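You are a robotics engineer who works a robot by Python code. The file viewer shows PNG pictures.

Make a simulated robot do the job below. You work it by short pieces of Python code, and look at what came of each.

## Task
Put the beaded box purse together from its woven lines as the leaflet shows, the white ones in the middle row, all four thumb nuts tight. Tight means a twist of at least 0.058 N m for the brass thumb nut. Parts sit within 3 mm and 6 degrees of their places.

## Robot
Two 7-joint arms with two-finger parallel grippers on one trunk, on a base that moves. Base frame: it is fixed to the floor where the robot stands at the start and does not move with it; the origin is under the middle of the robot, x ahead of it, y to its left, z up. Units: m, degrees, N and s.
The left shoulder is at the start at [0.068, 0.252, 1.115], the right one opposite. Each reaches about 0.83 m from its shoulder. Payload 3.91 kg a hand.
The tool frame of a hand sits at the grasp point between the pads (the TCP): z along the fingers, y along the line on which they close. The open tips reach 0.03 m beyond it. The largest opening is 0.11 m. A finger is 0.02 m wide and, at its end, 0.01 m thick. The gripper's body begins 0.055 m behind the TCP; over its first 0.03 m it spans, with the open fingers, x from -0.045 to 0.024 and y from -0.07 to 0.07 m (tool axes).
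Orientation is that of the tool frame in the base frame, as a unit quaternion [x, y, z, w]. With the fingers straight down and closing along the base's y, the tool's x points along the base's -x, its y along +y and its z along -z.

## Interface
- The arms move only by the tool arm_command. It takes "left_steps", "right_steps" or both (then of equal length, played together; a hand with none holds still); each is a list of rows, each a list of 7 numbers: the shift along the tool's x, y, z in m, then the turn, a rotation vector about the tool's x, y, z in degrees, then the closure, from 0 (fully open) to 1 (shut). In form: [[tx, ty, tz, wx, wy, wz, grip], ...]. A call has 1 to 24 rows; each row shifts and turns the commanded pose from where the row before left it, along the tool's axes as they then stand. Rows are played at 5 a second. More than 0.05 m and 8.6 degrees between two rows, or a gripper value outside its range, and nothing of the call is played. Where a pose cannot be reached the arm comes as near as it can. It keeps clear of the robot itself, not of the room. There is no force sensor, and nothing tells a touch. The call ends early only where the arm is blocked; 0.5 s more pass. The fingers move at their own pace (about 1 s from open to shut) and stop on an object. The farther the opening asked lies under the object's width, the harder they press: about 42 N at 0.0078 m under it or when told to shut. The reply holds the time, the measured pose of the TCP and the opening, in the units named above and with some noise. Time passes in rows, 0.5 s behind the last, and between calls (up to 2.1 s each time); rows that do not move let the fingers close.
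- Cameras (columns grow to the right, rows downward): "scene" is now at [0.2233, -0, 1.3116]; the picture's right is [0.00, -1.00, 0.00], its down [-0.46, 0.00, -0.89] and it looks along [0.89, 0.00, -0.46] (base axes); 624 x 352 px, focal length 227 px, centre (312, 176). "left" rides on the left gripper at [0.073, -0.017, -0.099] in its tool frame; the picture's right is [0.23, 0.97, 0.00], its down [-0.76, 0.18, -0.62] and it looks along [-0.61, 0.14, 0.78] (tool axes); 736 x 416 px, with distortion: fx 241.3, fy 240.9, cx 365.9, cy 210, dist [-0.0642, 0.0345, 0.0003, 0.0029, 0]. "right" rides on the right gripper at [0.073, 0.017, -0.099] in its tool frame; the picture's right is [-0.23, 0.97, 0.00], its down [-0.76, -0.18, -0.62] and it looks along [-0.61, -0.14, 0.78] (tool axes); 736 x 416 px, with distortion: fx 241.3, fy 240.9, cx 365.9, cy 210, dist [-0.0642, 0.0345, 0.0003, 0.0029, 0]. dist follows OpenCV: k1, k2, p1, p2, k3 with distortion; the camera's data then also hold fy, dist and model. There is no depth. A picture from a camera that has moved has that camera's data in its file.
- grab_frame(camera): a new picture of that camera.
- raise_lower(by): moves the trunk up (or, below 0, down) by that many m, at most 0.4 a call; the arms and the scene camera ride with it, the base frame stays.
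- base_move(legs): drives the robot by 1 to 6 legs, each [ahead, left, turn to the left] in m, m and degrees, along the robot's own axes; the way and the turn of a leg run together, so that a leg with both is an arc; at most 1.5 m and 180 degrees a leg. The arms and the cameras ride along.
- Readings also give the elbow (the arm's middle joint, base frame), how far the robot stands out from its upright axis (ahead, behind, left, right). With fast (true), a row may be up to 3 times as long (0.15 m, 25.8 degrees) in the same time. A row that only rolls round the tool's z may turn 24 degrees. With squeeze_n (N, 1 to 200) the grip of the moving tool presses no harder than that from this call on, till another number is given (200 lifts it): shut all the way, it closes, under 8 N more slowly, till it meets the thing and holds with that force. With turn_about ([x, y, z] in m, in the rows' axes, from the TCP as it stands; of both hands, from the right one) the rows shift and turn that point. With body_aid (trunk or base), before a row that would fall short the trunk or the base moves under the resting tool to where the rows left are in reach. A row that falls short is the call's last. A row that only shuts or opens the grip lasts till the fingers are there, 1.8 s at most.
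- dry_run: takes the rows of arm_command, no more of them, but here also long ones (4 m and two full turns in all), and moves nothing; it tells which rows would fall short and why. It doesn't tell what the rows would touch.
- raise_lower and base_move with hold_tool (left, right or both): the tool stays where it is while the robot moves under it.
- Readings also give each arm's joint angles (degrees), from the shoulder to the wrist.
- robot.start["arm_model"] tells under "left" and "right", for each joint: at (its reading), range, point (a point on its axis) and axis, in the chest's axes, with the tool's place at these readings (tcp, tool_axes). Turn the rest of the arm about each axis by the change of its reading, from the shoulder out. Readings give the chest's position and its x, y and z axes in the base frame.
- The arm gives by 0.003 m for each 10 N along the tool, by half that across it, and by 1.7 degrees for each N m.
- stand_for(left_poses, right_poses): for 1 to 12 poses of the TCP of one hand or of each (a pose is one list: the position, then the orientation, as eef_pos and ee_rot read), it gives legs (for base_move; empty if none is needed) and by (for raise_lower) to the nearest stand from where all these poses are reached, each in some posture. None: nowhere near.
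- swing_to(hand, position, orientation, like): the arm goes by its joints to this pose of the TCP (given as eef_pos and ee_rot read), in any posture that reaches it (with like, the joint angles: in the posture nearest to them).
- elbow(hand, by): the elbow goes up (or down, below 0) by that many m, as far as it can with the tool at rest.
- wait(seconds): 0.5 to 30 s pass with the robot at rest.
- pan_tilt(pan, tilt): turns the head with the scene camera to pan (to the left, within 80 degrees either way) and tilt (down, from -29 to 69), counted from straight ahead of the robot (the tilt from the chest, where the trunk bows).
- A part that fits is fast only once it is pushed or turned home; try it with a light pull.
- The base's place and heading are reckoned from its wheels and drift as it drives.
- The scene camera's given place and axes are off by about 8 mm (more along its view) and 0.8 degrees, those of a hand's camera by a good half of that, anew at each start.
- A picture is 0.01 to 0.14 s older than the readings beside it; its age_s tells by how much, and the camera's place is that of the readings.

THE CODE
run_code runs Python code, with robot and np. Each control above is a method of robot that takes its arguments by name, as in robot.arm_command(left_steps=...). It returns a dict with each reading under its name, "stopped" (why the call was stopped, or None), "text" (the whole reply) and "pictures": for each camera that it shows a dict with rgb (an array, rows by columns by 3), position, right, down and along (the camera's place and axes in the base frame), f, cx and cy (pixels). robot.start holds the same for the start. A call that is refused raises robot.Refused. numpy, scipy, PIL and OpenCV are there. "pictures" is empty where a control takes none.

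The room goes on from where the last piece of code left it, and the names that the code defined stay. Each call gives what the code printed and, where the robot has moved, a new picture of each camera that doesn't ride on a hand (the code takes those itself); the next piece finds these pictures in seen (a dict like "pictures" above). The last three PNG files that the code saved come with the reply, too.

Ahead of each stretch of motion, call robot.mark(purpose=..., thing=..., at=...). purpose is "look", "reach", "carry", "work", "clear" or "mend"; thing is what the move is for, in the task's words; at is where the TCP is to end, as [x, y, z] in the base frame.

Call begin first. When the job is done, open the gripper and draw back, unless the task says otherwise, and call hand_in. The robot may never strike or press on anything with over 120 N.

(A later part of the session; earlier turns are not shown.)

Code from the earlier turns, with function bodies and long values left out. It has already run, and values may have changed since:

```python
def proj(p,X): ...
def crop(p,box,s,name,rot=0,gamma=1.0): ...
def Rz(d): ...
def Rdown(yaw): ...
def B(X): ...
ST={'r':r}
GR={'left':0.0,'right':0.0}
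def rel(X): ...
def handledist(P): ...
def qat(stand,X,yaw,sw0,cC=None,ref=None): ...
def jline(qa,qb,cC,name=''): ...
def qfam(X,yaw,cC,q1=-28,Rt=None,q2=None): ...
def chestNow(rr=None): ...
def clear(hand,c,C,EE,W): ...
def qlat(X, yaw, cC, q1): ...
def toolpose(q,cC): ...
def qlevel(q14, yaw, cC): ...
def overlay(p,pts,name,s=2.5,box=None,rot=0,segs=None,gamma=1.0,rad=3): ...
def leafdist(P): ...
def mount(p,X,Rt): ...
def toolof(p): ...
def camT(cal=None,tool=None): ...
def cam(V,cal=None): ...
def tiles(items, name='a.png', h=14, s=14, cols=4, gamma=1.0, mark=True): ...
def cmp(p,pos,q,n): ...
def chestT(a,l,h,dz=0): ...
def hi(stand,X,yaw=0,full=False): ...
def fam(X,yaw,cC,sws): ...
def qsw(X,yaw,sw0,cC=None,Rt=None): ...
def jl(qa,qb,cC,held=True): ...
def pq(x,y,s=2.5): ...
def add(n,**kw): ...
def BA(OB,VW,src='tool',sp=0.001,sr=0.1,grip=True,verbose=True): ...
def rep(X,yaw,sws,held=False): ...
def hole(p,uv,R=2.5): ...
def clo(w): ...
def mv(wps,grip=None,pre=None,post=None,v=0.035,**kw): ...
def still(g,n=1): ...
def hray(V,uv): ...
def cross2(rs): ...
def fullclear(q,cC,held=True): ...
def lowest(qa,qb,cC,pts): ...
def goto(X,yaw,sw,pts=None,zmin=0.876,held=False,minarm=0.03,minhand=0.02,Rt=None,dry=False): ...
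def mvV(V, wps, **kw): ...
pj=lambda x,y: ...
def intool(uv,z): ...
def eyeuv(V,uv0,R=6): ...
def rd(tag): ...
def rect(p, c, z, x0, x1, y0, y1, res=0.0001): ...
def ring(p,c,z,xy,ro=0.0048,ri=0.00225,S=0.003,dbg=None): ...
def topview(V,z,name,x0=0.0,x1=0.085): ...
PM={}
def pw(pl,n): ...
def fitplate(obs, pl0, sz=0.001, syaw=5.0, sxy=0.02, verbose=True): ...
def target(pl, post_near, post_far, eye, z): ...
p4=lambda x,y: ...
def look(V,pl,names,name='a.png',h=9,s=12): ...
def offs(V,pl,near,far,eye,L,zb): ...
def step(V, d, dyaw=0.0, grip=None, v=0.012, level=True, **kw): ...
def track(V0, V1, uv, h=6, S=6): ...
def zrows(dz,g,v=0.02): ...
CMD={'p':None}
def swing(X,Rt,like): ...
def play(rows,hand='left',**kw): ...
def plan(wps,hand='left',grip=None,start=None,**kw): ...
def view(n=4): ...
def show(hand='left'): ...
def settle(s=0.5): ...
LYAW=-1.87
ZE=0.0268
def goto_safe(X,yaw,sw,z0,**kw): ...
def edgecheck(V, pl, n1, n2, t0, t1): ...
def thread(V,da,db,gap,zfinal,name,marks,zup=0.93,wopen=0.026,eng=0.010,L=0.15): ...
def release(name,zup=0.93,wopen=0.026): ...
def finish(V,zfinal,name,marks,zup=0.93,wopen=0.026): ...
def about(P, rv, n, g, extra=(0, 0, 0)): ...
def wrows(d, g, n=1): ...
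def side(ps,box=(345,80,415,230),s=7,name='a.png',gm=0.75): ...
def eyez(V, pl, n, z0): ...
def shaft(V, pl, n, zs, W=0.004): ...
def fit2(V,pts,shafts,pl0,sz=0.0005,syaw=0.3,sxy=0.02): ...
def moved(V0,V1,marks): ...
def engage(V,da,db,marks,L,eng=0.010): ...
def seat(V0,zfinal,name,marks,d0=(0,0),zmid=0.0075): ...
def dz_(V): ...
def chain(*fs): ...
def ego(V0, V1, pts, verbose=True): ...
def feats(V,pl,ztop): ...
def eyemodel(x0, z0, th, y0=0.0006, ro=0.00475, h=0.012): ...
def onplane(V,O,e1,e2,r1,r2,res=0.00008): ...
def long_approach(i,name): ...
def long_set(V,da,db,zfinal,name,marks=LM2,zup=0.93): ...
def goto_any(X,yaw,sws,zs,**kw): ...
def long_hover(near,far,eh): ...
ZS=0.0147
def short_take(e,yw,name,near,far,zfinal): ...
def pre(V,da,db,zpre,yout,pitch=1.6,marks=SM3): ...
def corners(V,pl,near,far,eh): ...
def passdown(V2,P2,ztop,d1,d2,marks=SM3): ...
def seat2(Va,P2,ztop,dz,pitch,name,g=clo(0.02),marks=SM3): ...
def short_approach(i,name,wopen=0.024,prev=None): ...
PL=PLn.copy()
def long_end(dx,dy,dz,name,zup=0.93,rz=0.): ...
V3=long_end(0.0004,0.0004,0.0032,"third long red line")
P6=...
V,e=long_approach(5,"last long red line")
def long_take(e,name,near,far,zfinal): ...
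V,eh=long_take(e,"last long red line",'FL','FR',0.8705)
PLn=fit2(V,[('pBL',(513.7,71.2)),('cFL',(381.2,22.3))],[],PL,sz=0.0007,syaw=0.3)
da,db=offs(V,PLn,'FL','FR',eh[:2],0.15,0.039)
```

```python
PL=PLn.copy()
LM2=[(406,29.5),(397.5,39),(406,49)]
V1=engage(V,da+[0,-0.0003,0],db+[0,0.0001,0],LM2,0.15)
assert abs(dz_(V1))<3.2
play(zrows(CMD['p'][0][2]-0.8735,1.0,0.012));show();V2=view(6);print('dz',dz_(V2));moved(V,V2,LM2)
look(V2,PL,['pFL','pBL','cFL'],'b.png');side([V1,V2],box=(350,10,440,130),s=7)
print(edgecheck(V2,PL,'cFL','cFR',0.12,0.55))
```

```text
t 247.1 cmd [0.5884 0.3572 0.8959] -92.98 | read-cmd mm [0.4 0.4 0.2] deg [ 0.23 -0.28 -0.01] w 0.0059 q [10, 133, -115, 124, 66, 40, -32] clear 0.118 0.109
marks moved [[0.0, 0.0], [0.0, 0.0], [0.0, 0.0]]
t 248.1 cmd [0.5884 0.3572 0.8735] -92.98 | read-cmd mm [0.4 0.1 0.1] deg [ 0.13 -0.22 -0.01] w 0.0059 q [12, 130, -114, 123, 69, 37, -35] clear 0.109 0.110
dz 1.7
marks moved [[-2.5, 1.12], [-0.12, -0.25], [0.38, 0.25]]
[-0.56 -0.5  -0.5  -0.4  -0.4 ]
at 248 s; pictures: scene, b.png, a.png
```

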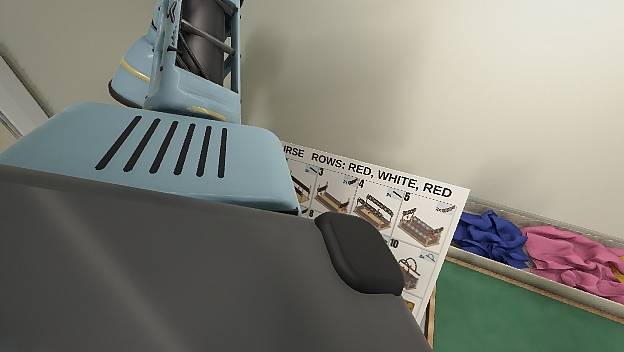

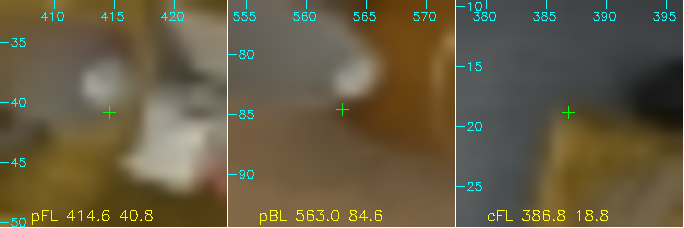

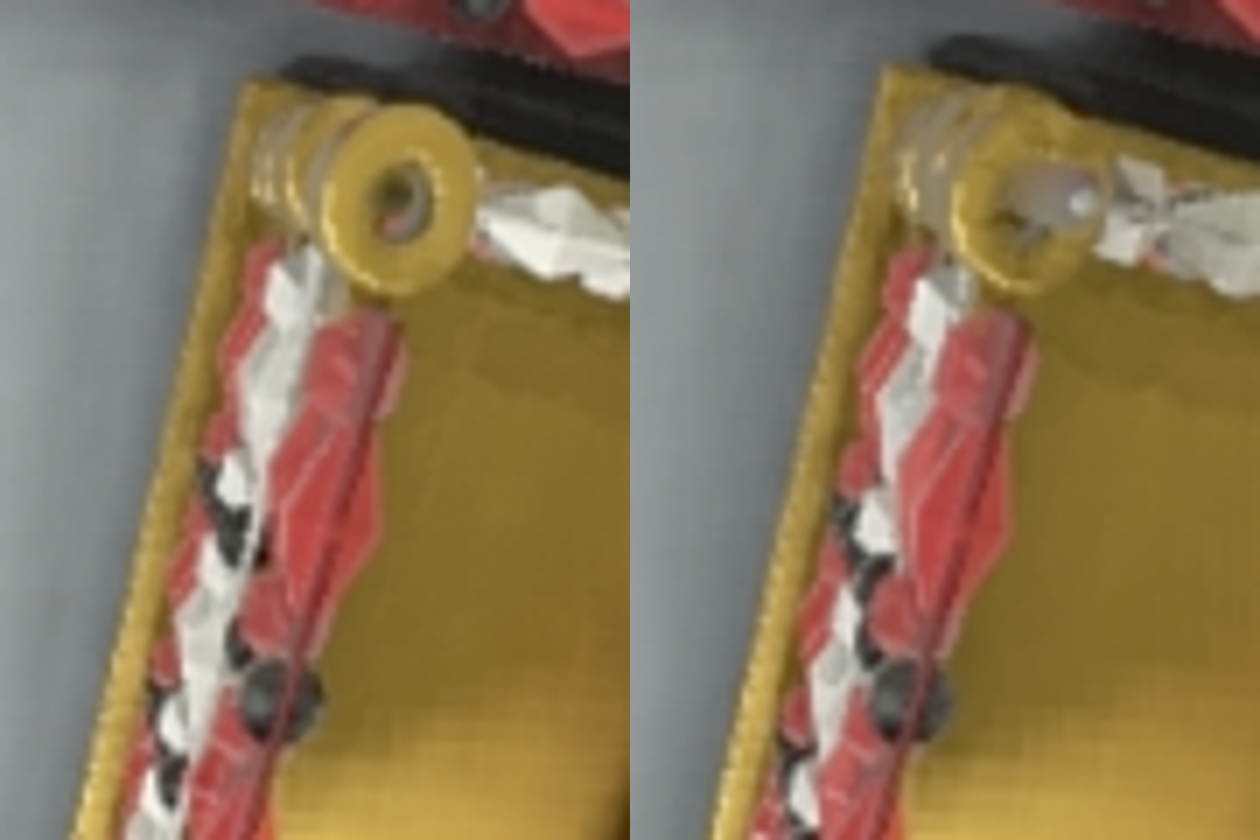

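```python
V3=long_end(0.0005,-0.0003,0.003,"last long red line",zup=0.917)
look(V3,PL,['pFL','pBL','pFR','cFL'],'a.png')
```

```text
t 248.7 cmd [0.5882 0.3578 0.8705] -92.98 | read-cmd mm [ 1.8  0.7 -0.4] deg [ 0.13 -0.22 -0.01] w 0.0059 q [12, 130, -114, 123, 70, 37, -35] clear 0.109 0.109
dz 0.1
t 250.0 cmd [0.5882 0.3578 0.917 ] -92.98 | read-cmd mm [ 0.7  0.2 -0.7] deg [ 0.13 -0.22 -0.01] w 0.0257 q [8, 135, -116, 124, 63, 43, -30] clear 0.126 0.109
at 250 s; pictures: scene, b.png, a.png
```

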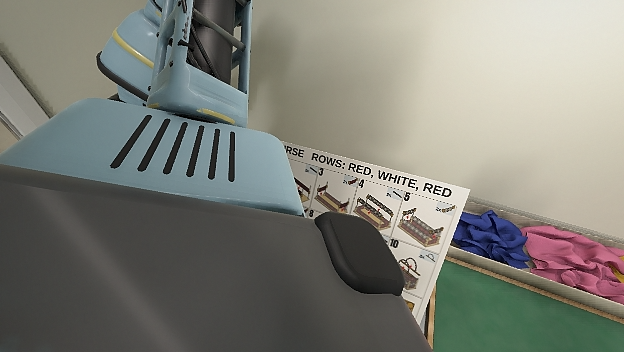

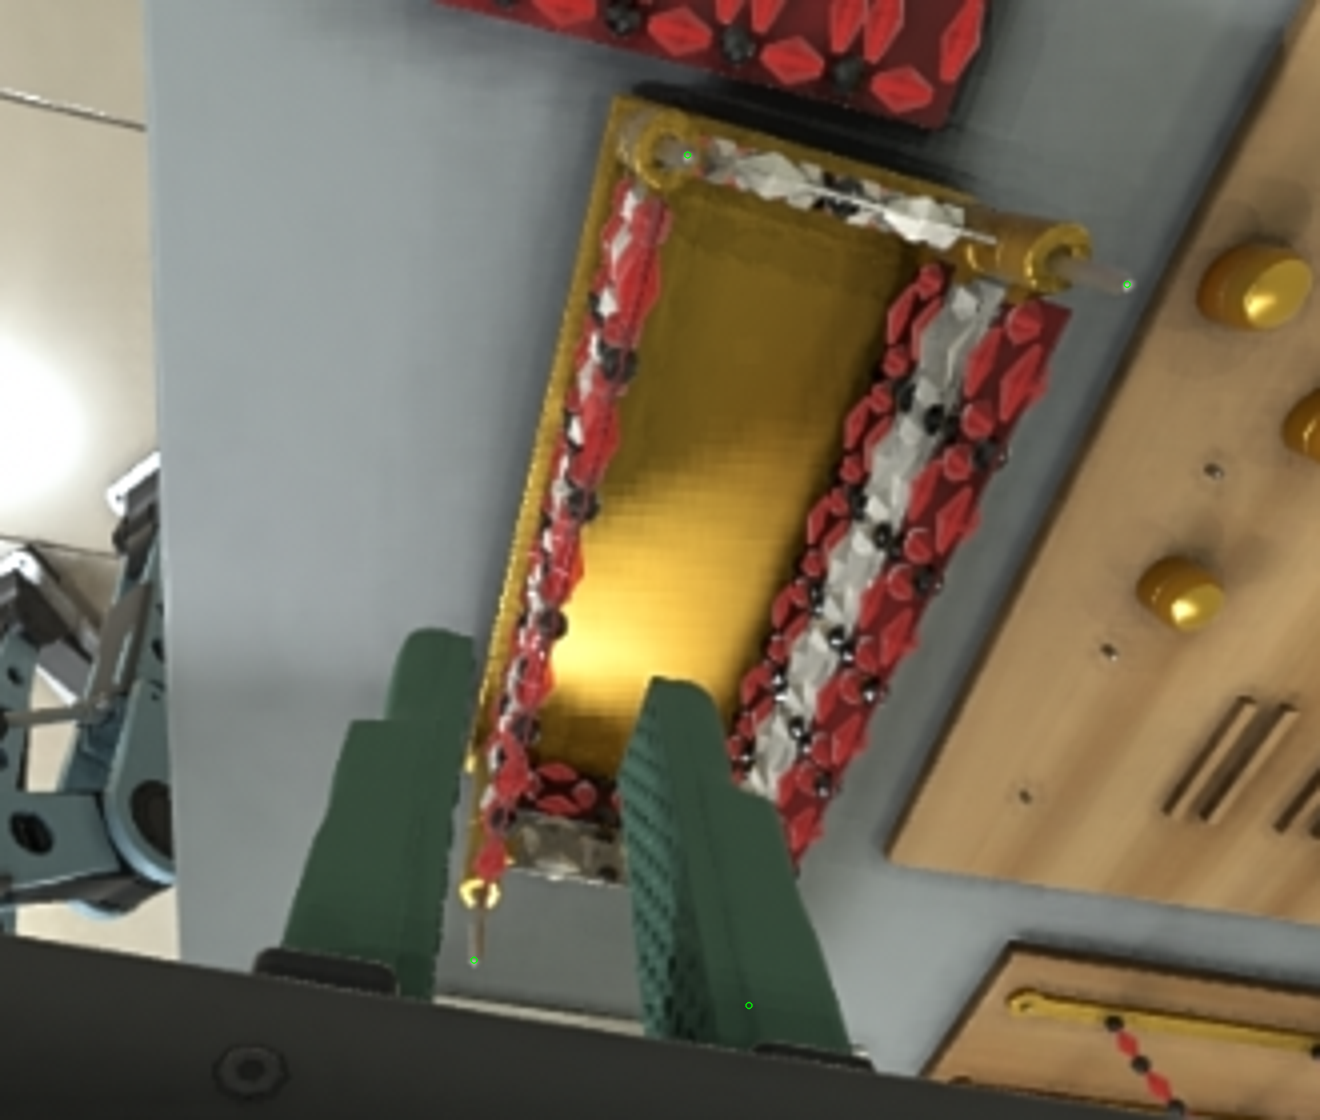

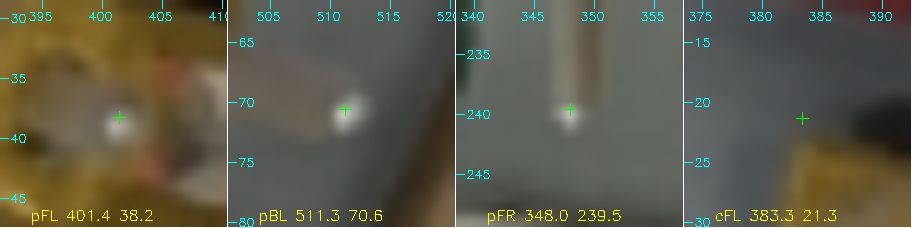

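```python
P5=fit2(V3,[('pFL',(401.3,38.8)),('pBL',(511.3,71.0)),('pFR',(348.0,240.1)),('cFL',(382.5,22.5))],[],PL,sz=0.001,syaw=1.0)
for n in ['FL','BL','FR']:
    P=pw(P5,'p'+n);print(n,((ring(V3,cam(V3),P5[2]+0.0592,P[:2])[:2]-P[:2])*1000).round(2))
PL=P5.copy()
V,e,yw=short_approach(5,"third short red line",wopen=0.022)
```

```text
plate [ 0.6211  0.3544  0.7836 -3.0324] sd [0.3  0.23 0.54 0.2 ] {'pFL': [-0.3, 0.2], 'pBL': [-0.2, 0.1], 'pFR': [0.1, -0.0], 'cFL': [0.5, -0.6]}
FL [ 0.02 -0.07]
BL [0.4  0.84]
FR [ 0.03 -1.24]
[[  0.605   0.362   0.917 267.242]
 [  0.637   0.37    0.917 267.652]
 [  0.668   0.378   0.917 268.062]
 [  0.698   0.386   0.91  268.365]
 [  0.728   0.394   0.901 268.633]
 [  0.758   0.402   0.891 268.901]
 [  0.788   0.409   0.882 269.169]]
t 252.6 cmd [0.8316 0.4206 0.8688] -90.44 | read-cmd mm [ 0.8  0.1 -1.8] deg [0.16 0.04 0.12] w 0.0217 q [-10, 116, -89, 70, 48, 57, 20] clear 0.095 0.048
eye [831.9268 451.8631   4.6224   2.3647] expected [831.8834 452.5306]
   down cl 0.077 lim 31 sw 126 [-12, 112, -84, 68, 47, 53, 21] [0.72 0.19 1.18]
at 253 s; pictures: scene, a.png
```

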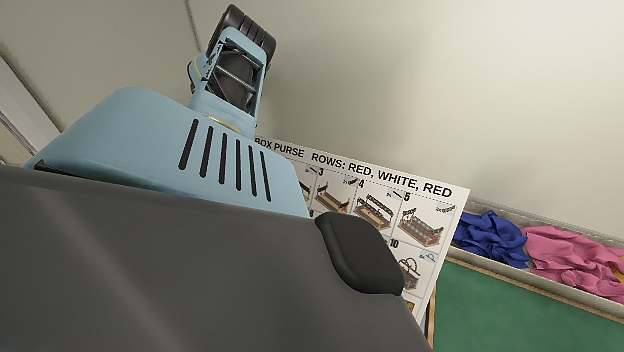

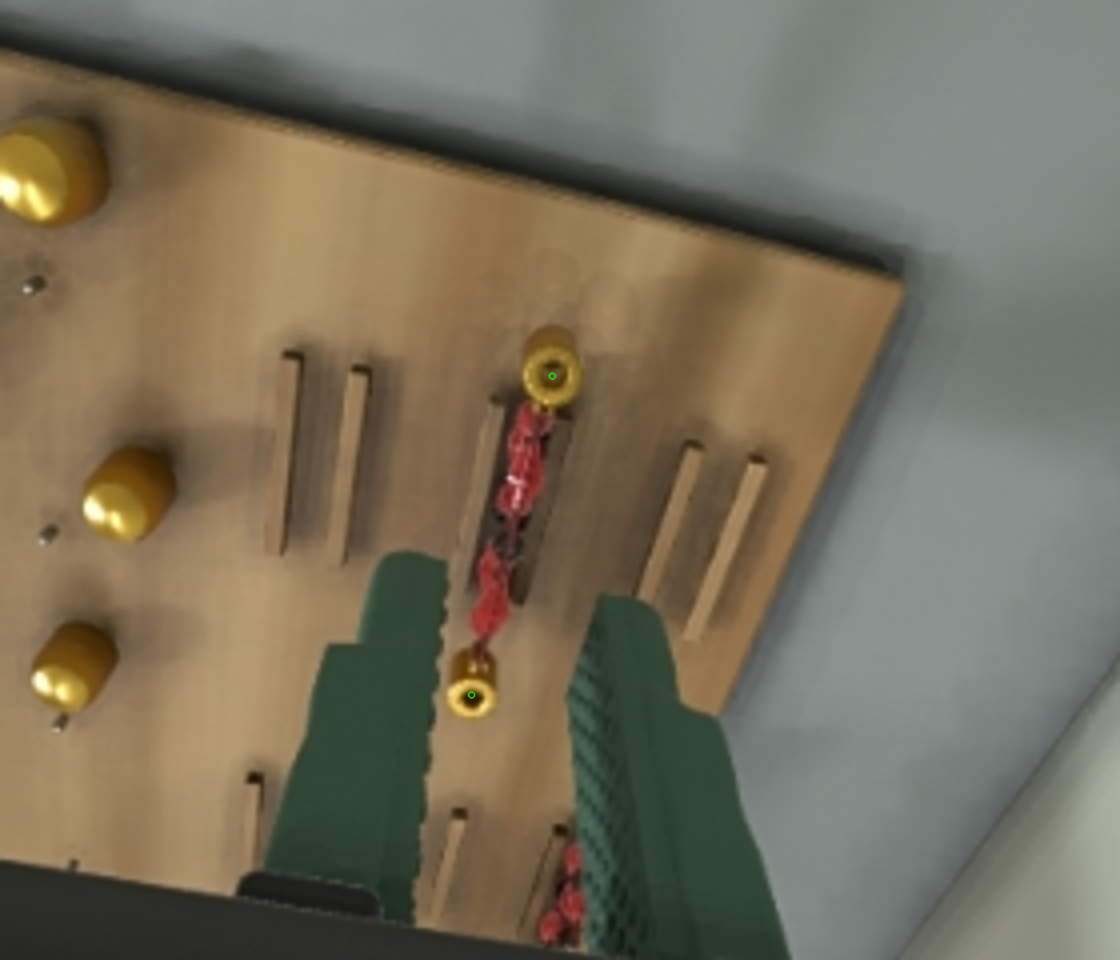

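```python
VN7=V
V,eh=short_take(e,yw,"third short red line",'BL','FL',0.870)
look(V,PL,['pBR','pFR','cBL','cBR'],'a.png')
```

```text
t 254.7 cmd [0.8313 0.4197 0.8238] -90.44 | read-cmd mm [ 0.6 -0.2 -0.7] deg [0.12 0.19 0.12] w 0.0057 q [-14, 112, -83, 68, 47, 53, 21] clear 0.075 0.048
in hand [32.313   0.5604  4.7216  2.3782]
t 258.4 cmd [0.6248 0.4298 0.9   ] 176.97 | read-cmd mm [ 1.  -0.3 -0.8] deg [-0.27  0.18 -0.24] w 0.0057 q [30, 132, -123, 105, 38, 38, -97] clear 0.095 0.076
in hand [32.4019  0.8539  4.6893  2.2144]
   down cl 0.095 lim 17 sw 111 [33, 129, -123, 104, 40, 35, -98] [0.62 0.24 1.3 ]
at 258 s; pictures: scene, b.png, a.png
```

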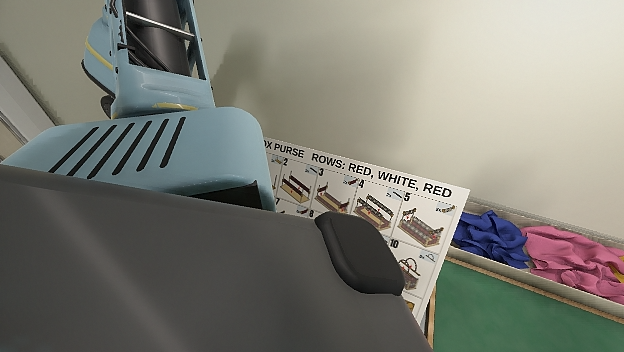

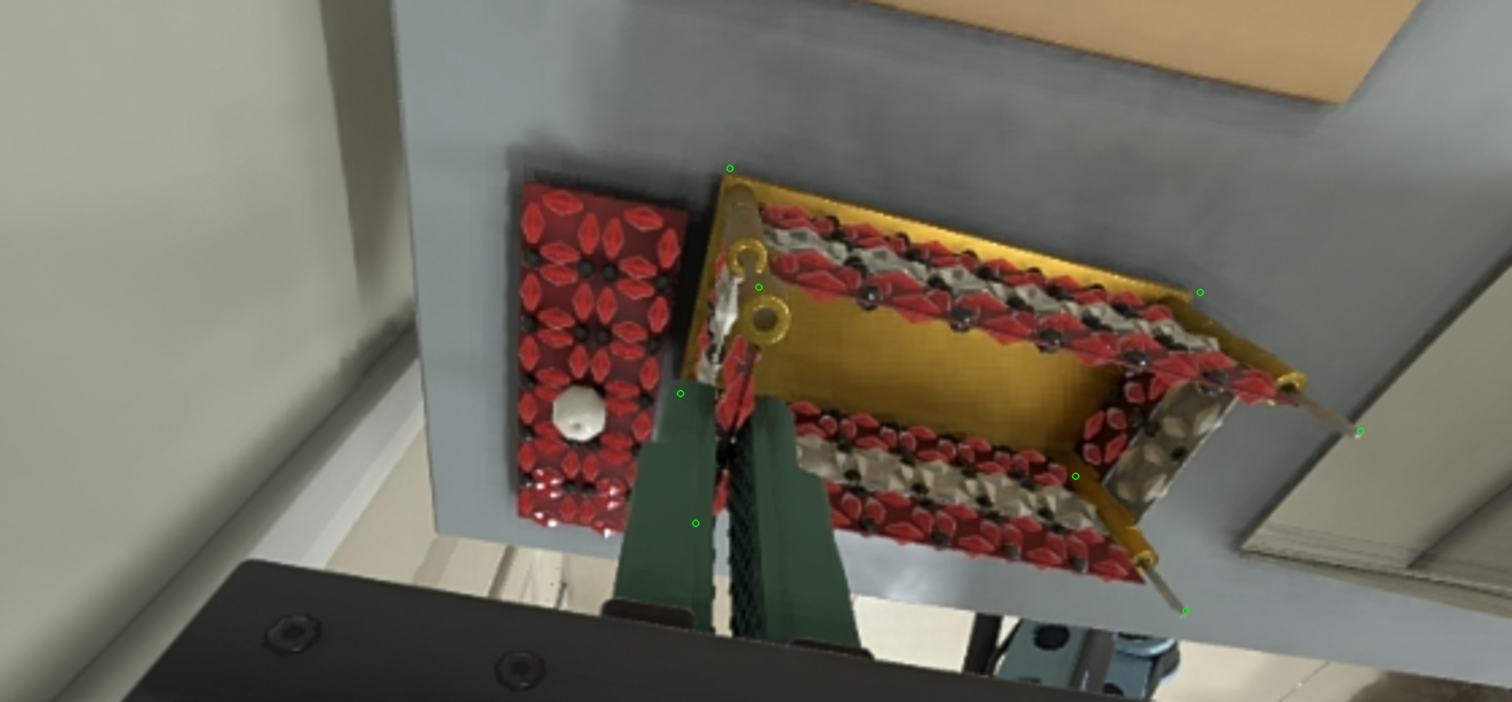

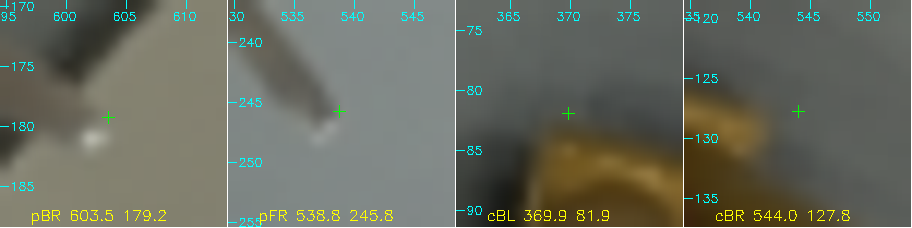

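```python
pts=[('pBR',(602.2,181.0)),('pFR',(537.4,247.4)),('cBL',(367.8,83.0)),('cBR',(541.7,128.7))]
PLn=fit2(V,pts,[],PL,sz=0.0015,syaw=0.5)
da,db=offs(V,PLn,'BL','FL',eh[:2],0.064,0.0268)
print(edgecheck(V,PLn,'cBL','cBR',0.1,0.9),edgecheck(V,PLn,'cBL','cFL',0.15,0.75))
P=pw(PLn,'pBL');c=cam(V);print(((ring(V,cam(V),PLn[2]+0.0592,P[:2])[:2]-P[:2])*1000).round(2))
overlay(V,[proj(c,[P[0],P[1],z])[0] for z in PLn[2]+np.array([0.0592,0.067,0.075,0.0835])],'a.png',box=(350,70,410,160),s=11,gamma=0.7)
```

```text
plate [ 0.6202  0.3559  0.7846 -3.0017] sd [0.33 0.47 0.62 0.19] {'pBR': [-0.6, -0.2], 'pFR': [-0.2, -0.2], 'cBL': [0.0, 0.0], 'cBR': [0.9, 0.1]}
post - eye (tool mm): near [-1.12 -1.84  5.05] far [-1.12 -1.8   5.05] tilt [0. 0.]
[-0.17 -0.26 -0.21 -0.06  0.23] [ 0.07  0.24 -0.02  0.13  0.17]
[-0.19 -0.25]
at 258 s; pictures: a.png
```

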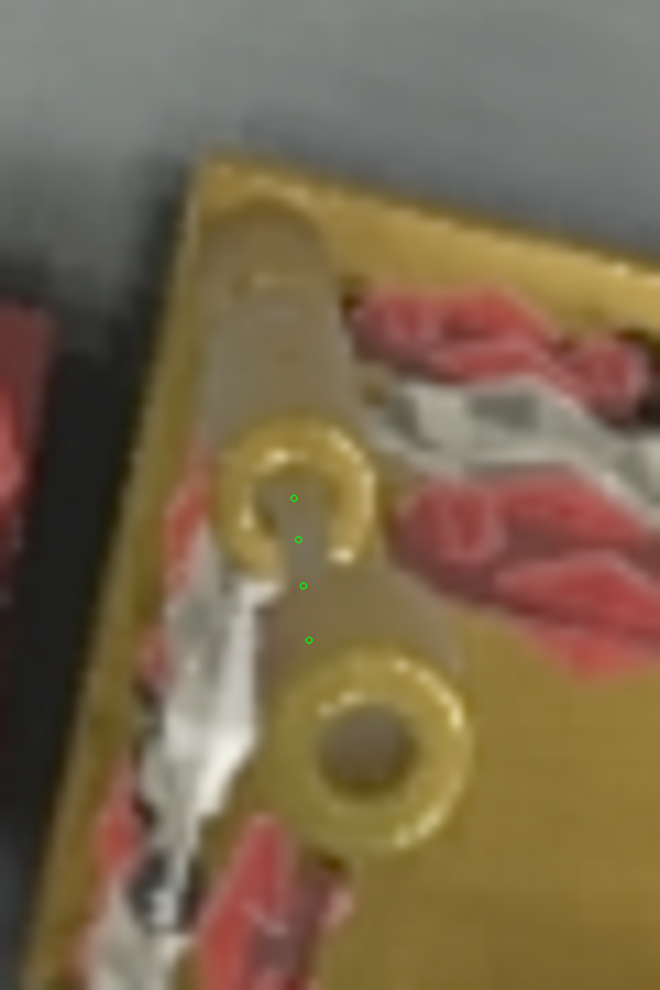

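```python
PL=PLn.copy()
SM3=[(374,160),(372,170),(383.3,130.5)]
def pre3(V,da,db,zpre,marks,pitch=0.8):
    m=(da+db)/2;rz=np.degrees((da[1]-db[1])/0.064);dz=CMD['p'][0][2]-zpre-0.0008
    rows=chain(lambda:[[float(m[0]),float(m[1]),0.0008,0,0,float(rz),1.0]],lambda:about([0,0,0.0205],[0,-pitch,0],4,1.0,extra=[0,0,-dz]))
    play(rows);show();V2=view(6);mv=moved(V,V2,marks);side([V,V2]);print('dz',dz_(V2));return V2
V2=pre3(V,da+[0.0001,0.0001,0],db+[0.0001,0.0001,0],0.8845,SM3)
look(V2,PL,['pBL','cBL','cBR','pFR','pBR'],'b.png')
```

```text
t 259.9 cmd [0.6242 0.4316 0.8845] 177.00 | read-cmd mm [ 0.5 -0.2 -1.3] deg [ 0.15 -0.06 -0.13] w 0.0057 q [31, 130, -123, 104, 38, 36, -96] clear 0.094 0.075
marks moved [[0.0, 0.0], [0.0, 0.0], [-0.12, 0.0]]
dz 0.0
at 260 s; pictures: scene, a.png, b.png
```

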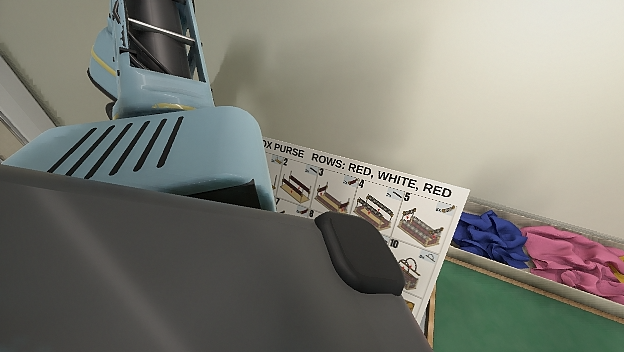

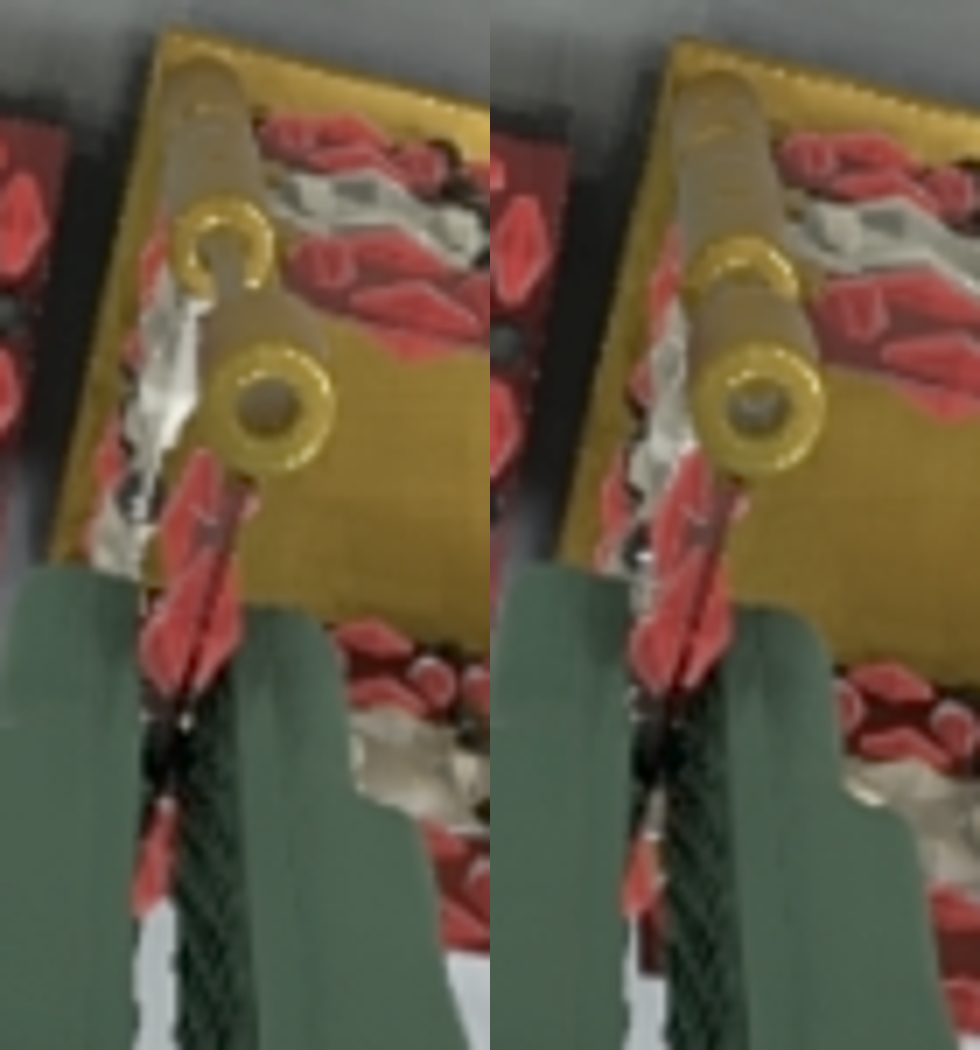

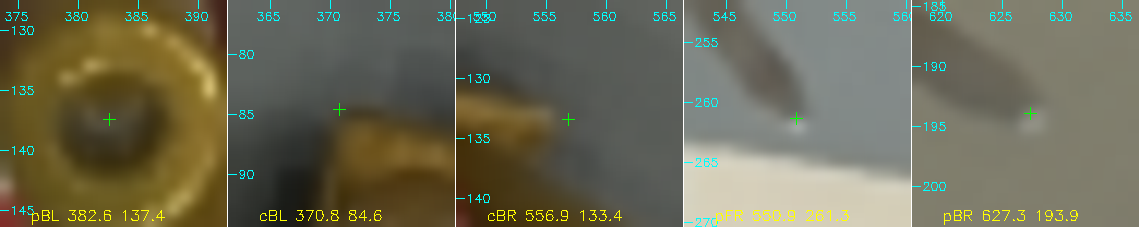

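```python
P2=fit2(V2,[('pBL',(382.7,137.6)),('cBL',(370.4,84.9)),('cBR',(555.8,132.8)),('pFR',(551.0,261.9)),('pBR',(627.6,194.6))],[],PL,sz=0.002,syaw=0.5)
corners(V2,P2,'BL','FL',eh)
def plan_pass(V,pl,near,far,eh,u0,l0,top):
    X,Rt=V['tool'];Rp=Rz(pl[3]);us=[];ls=[];hs=[]
    for n,x in [(near,eh[0]),(far,eh[0]-0.064)]:
        P=pw(pl,'p'+n);E=Rp.T@(X+Rt@[x,eh[1],ZS+0.006]-P);Bt=X+Rt@[x,eh[1],ZS+0.0233]
        us.append((Rp.T@(Bt-P))[0]);ls.append(E[1]);hs.append(Bt[2]-pl[2]-top)
    d1=np.array([u0-np.mean(us),l0-np.mean(ls),-max(0,min(hs)-0.0012)]);d2=np.array([0,0,-(max(hs)+d1[2]+0.0035)])
    print('d1',(d1*1000).round(2),'d2',(d2*1000).round(2));return d1,d2
d1,d2=plan_pass(V2,P2,'BL','FL',eh,-0.0001,0.0004,0.0592)
assert np.abs(d1[:2]).max()<0.001
Va,x=passdown(V2,P2,0.854,d1,d2,marks=SM3)
if x[2]<1.2: Vs=seat2(Va,P2,0.854,0.0068,0.6,"third short red line",marks=SM3)
else: side([V2,Va])
```

```text
plate [ 0.6201  0.356   0.7847 -3.0009] sd [0.23 0.26 0.51 0.16] {'pBL': [-0.2, 0.1], 'cBL': [0.3, -0.2], 'cBR': [1.0, 0.7], 'pFR': [-0.2, -0.4], 'pBR': [-0.3, -0.4]}
BL eye-post (a,l) mm [ 0.19 -0.11] bottom u -0.05 bottom above plate 61.3
FL eye-post (a,l) mm [ 0.2  -0.11] bottom u -0.04 bottom above plate 62.2
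d1 [-0.06  0.51 -0.91] d2 [ 0.    0.   -5.59]
t 260.8 cmd [0.6241 0.4321 0.878 ] 177.00 | read-cmd mm [ 0.  -0.5 -0.5] deg [ 0.15 -0.06 -0.13] w 0.0057 q [32, 129, -123, 104, 39, 36, -97] clear 0.094 0.076
marks moved [[0.0, 0.0], [0.0, 0.0], [0.0, 0.0]]
hand - cmd change: mm [-0.01 -0.38  1.15] deg [0.07 0.09 0.05] n 15 rms px 0.53
dz 0.0 0.5
t 261.4 cmd [0.6238 0.4321 0.8712] 177.00 | read-cmd mm [ 0.3 -0.3 -1.1] deg [-0.06  0.02 -0.38] w 0.0057 q [33, 129, -124, 104, 39, 35, -98] clear 0.093 0.075
marks moved [[0.0, 0.0], [0.0, 0.0], [0.0, -0.12]]
hand - cmd change: mm [-0.36  0.26  0.22] deg [-0.26  0.06 -0.02] n 14 rms px 0.30
at 262 s; pictures: scene, a.png
```

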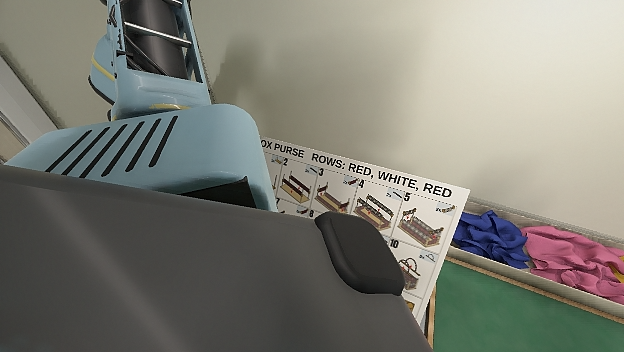

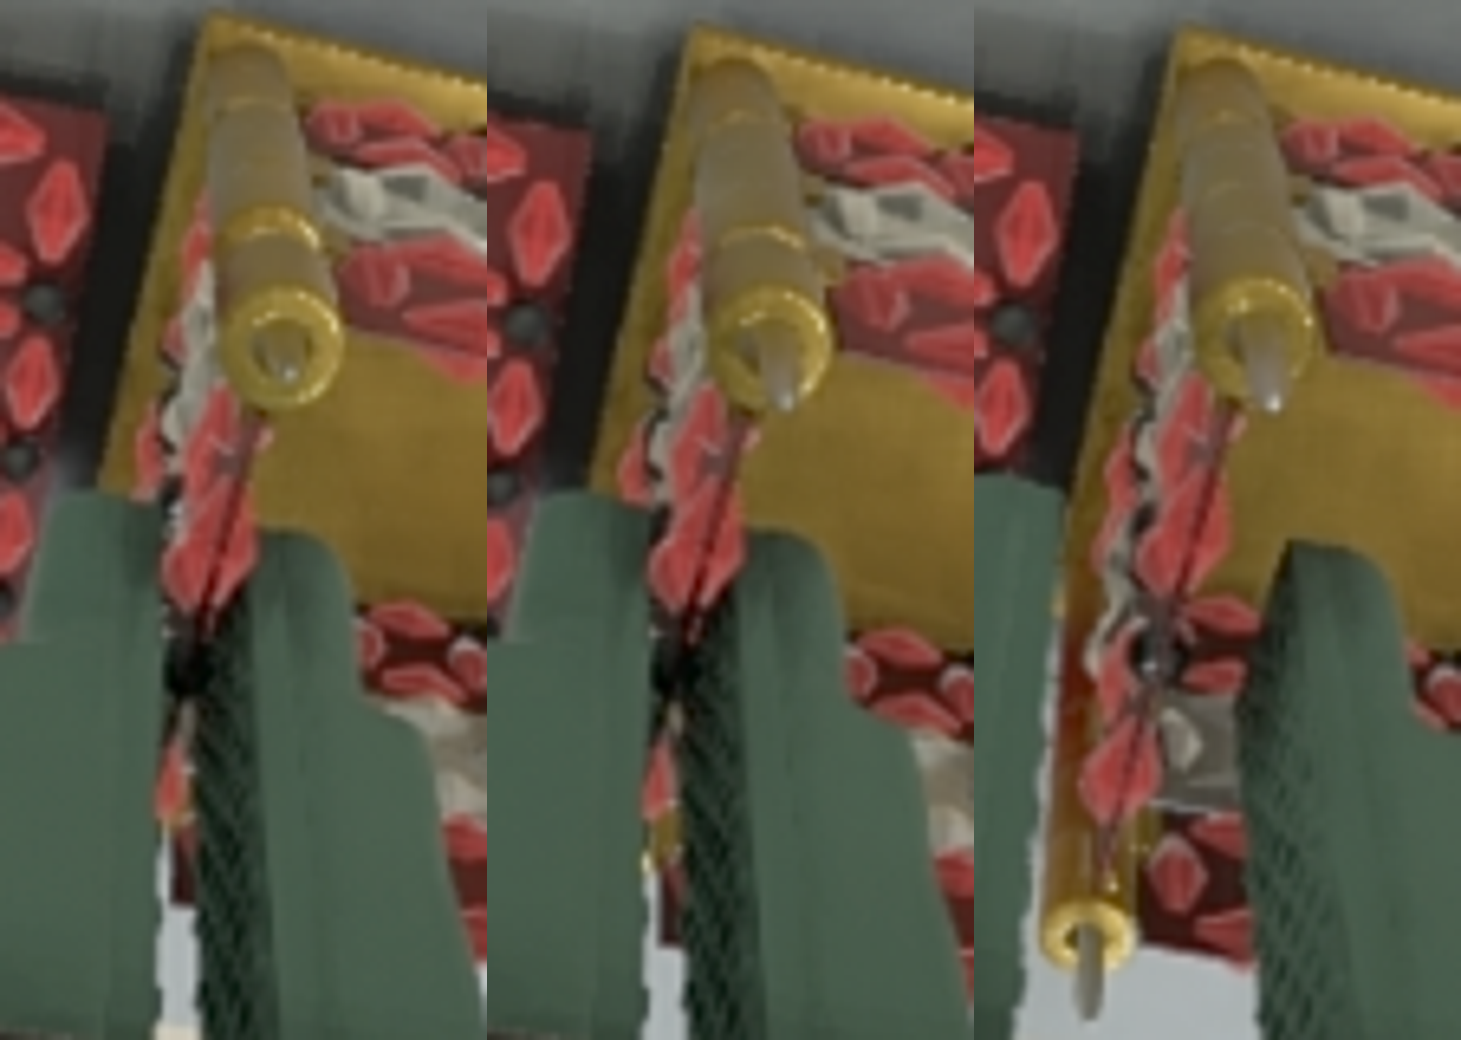

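```python
PL=np.array([0.6206,0.3556,0.7838,-3.0])
V,e,yw=short_approach(3,"last short red line",wopen=0.022)
```

```text
[[  0.624   0.432   0.89  176.998]
 [  0.63    0.429   0.912 180.281]
 [  0.646   0.422   0.913 188.125]
 [  0.661   0.415   0.913 195.97 ]
 [  0.676   0.408   0.913 203.815]
 [  0.692   0.401   0.914 211.66 ]
 [  0.708   0.394   0.913 219.505]]
t 265.3 cmd [0.869  0.3209 0.8688] -89.90 | read-cmd mm [ 1.  -0.7  0.8] deg [ 0.06  0.1  -0.43] w 0.0221 q [-23, 129, -76, 81, 52, 54, 25] clear 0.084 0.042
eye [869.6865 352.8008   4.5989   2.2889] expected [868.9615 352.6186]
   down cl 0.067 lim 19 sw 128 [-26, 125, -70, 79, 53, 50, 26] [0.74 0.11 1.2 ]
at 265 s; pictures: scene, a.png
```

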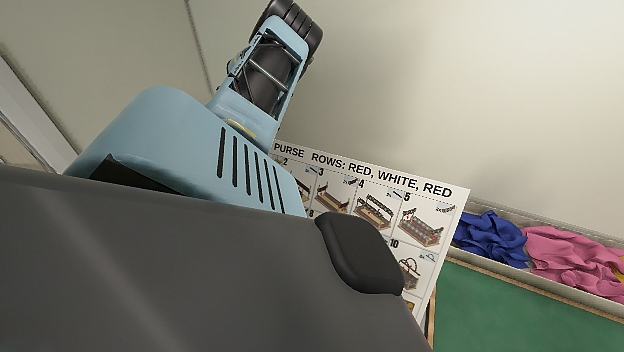

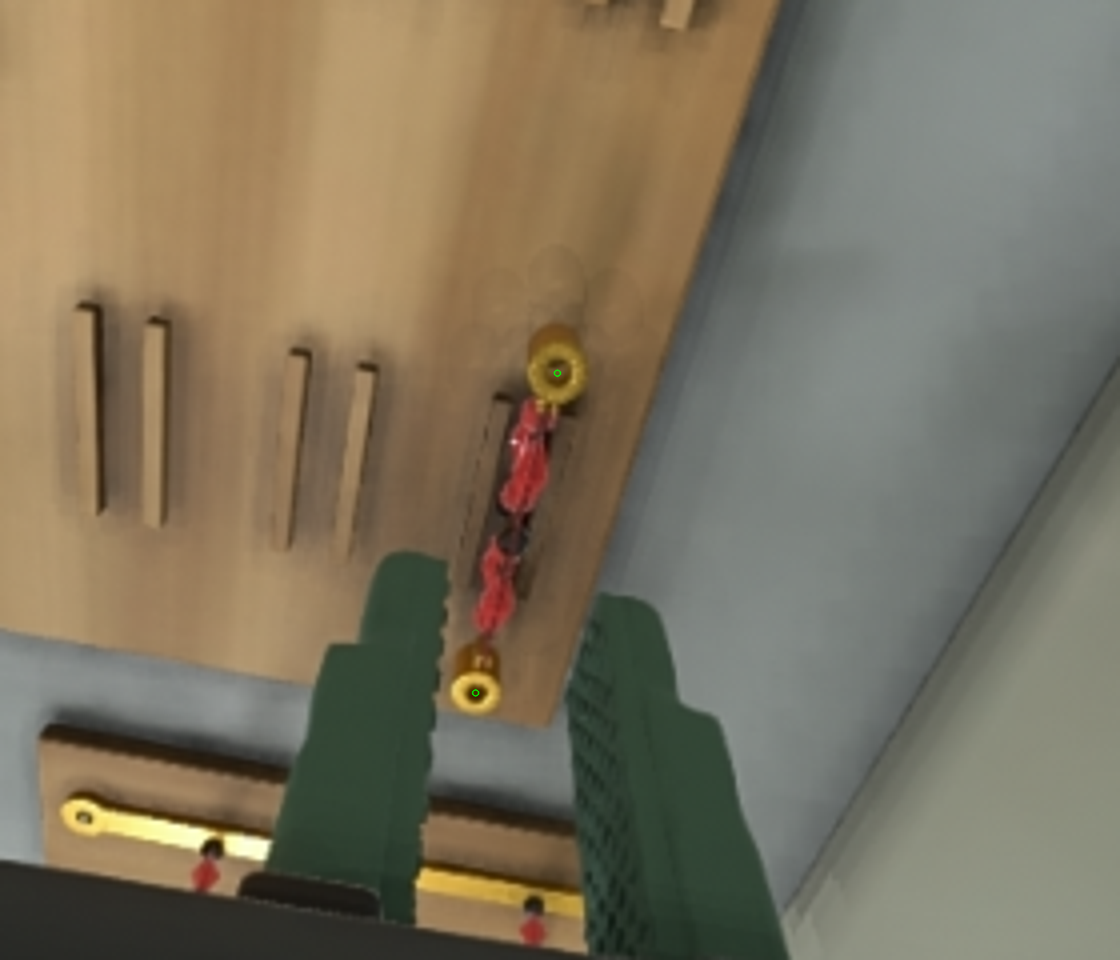

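```python
V,eh=short_take(e,yw,"last short red line",'BR','FR',0.870)
look(V,PL,['pBL','pFL','cBL','cBR'],'a.png')
```

```text
t 267.9 cmd [0.8693 0.3206 0.8238] -89.90 | read-cmd mm [-0.1 -2.5 -0.8] deg [-0.06 -0.1  -0.17] w 0.0059 q [-28, 125, -69, 79, 54, 50, 25] clear 0.067 0.042
in hand [32.9066  0.6453  4.8484  2.3418]
t 271.6 cmd [0.6158 0.2812 0.9   ] 177.00 | read-cmd mm [-0.5 -0.5 -1.1] deg [ 0.11  0.02 -0.49] w 0.0058 q [15, 144, -103, 134, 59, 25, -110] clear 0.088 0.055
in hand [32.9062  0.83    4.6185  2.243 ]
   down cl 0.076 lim 4 sw 107 [20, 139, -103, 133, 63, 19, -113] [0.63 0.17 1.35]
at 272 s; pictures: scene, b.png, a.png
```

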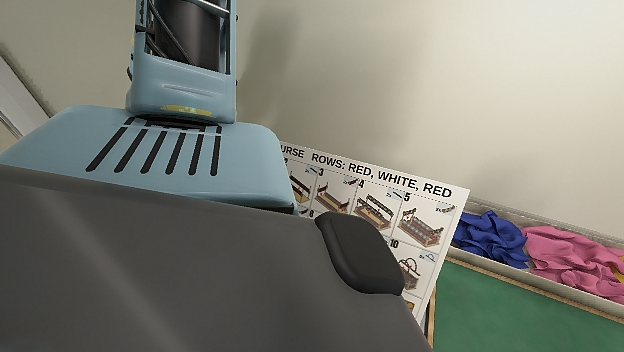

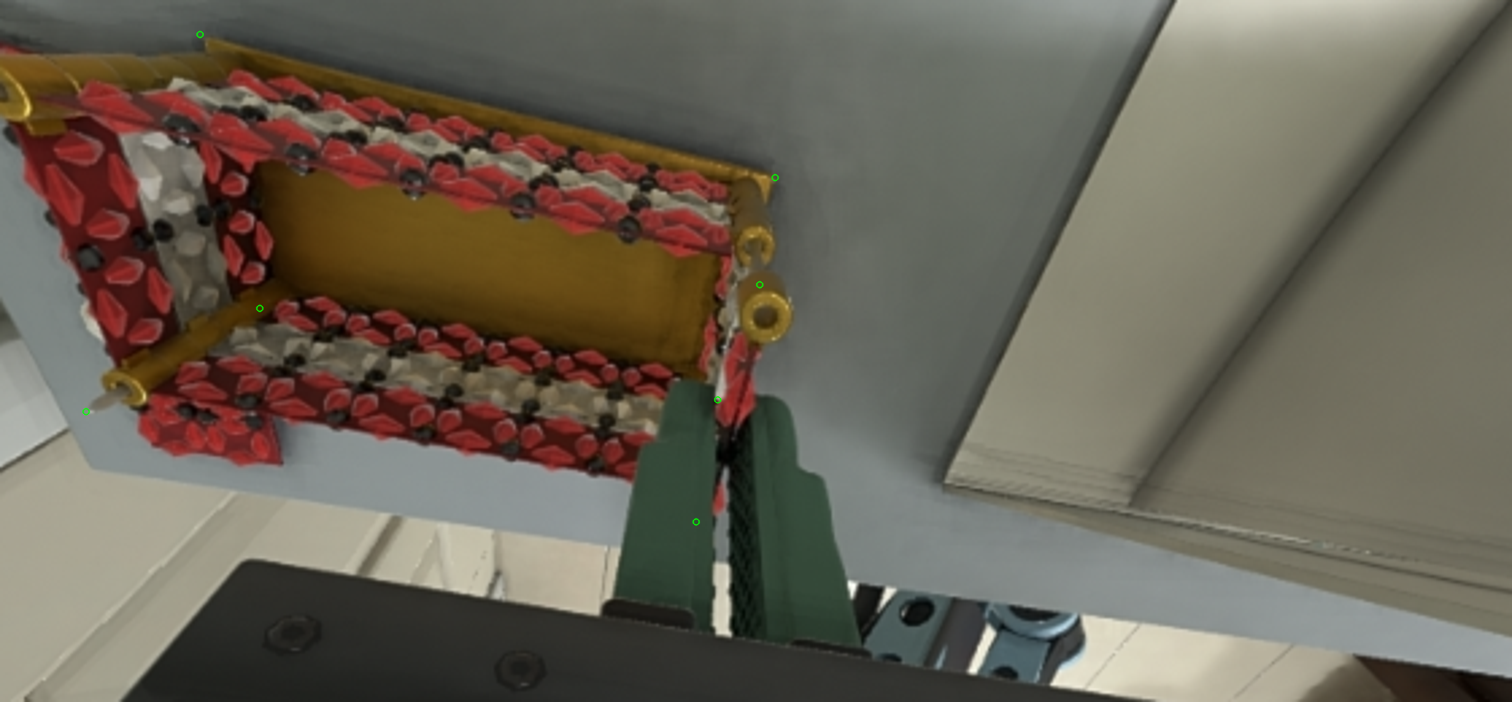

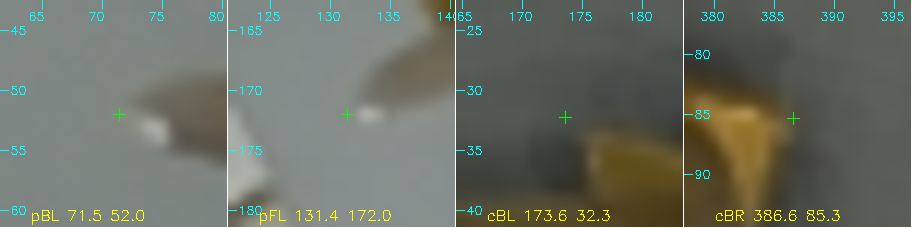

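```python
pts=[('pBL',(73.3,52.6)),('pFL',(132.9,171.7)),('cBL',(175.2,33.3)),('cBR',(386.0,85.0))]
PLn=fit2(V,pts,[],PL,sz=0.0015,syaw=0.5)
da,db=offs(V,PLn,'BR','FR',eh[:2],0.064,0.0268)
print(edgecheck(V,PLn,'cBL','cBR',0.15,0.9))
P=pw(PLn,'pBR');c=cam(V);print(((ring(V,cam(V),PLn[2]+0.0592,P[:2])[:2]-P[:2])*1000).round(2))
overlay(V,[proj(c,[P[0],P[1],z])[0] for z in PLn[2]+np.array([0.0592,0.067,0.075,0.0835])],'a.png',box=(350,70,410,160),s=11,gamma=0.7)
```

```text
plate [ 0.6204  0.3558  0.7828 -2.8654] sd [0.29 0.43 0.56 0.19] {'pBL': [0.5, 0.3], 'pFL': [-0.2, 0.1], 'cBL': [-0.9, -0.4], 'cBR': [0.2, 0.1]}
post - eye (tool mm): near [-0.07 -0.58  6.88] far [-0.06 -0.43  6.88] tilt [0. 0.]
[0.26 0.25 0.33 0.35 0.4 ]
[ 0.67 -0.34]
at 272 s; pictures: a.png
```

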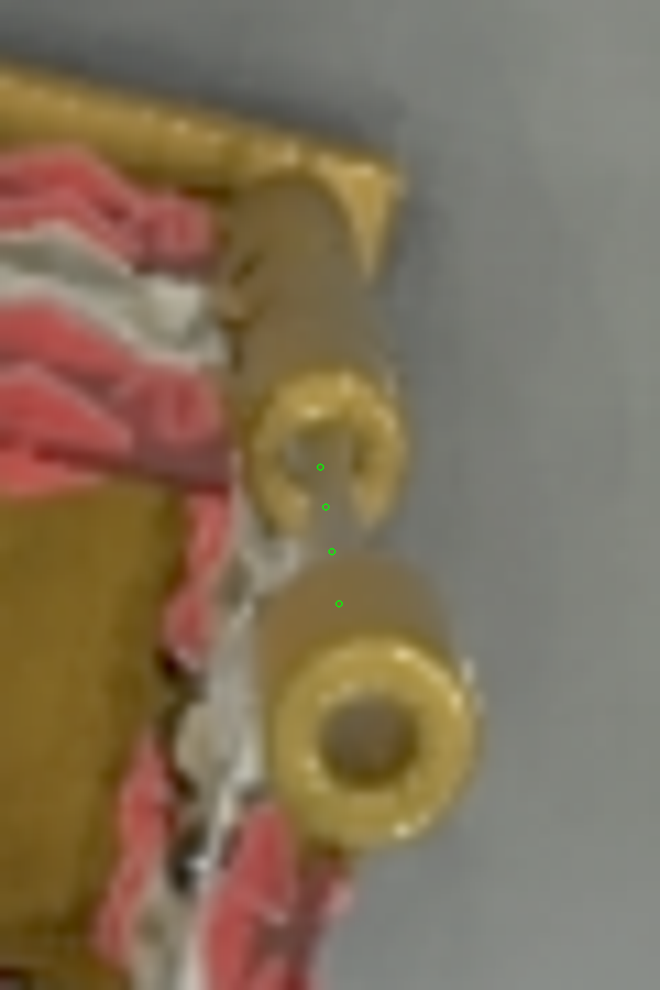

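```python
PL=PLn.copy()
SM3=[(374,158),(372,169),(383.5,129.5)]
V2=pre3(V,da+[0.0002,0.0005,0],db+[0.0002,0.0005,0],0.883,SM3)
look(V2,PL,['pBR','cBR','cBL','pFL','pBL'],'b.png')
```

```text
t 273.1 cmd [0.6162 0.2812 0.883 ] 177.13 | read-cmd mm [-0.6  0.1  0.7] deg [-0.11 -0.46 -0.15] w 0.0058 q [17, 141, -102, 133, 60, 22, -110] clear 0.080 0.050
marks moved [[0.0, 0.0], [0.0, 0.12], [0.0, 0.0]]
dz 1.5
at 273 s; pictures: scene, a.png, b.png
```

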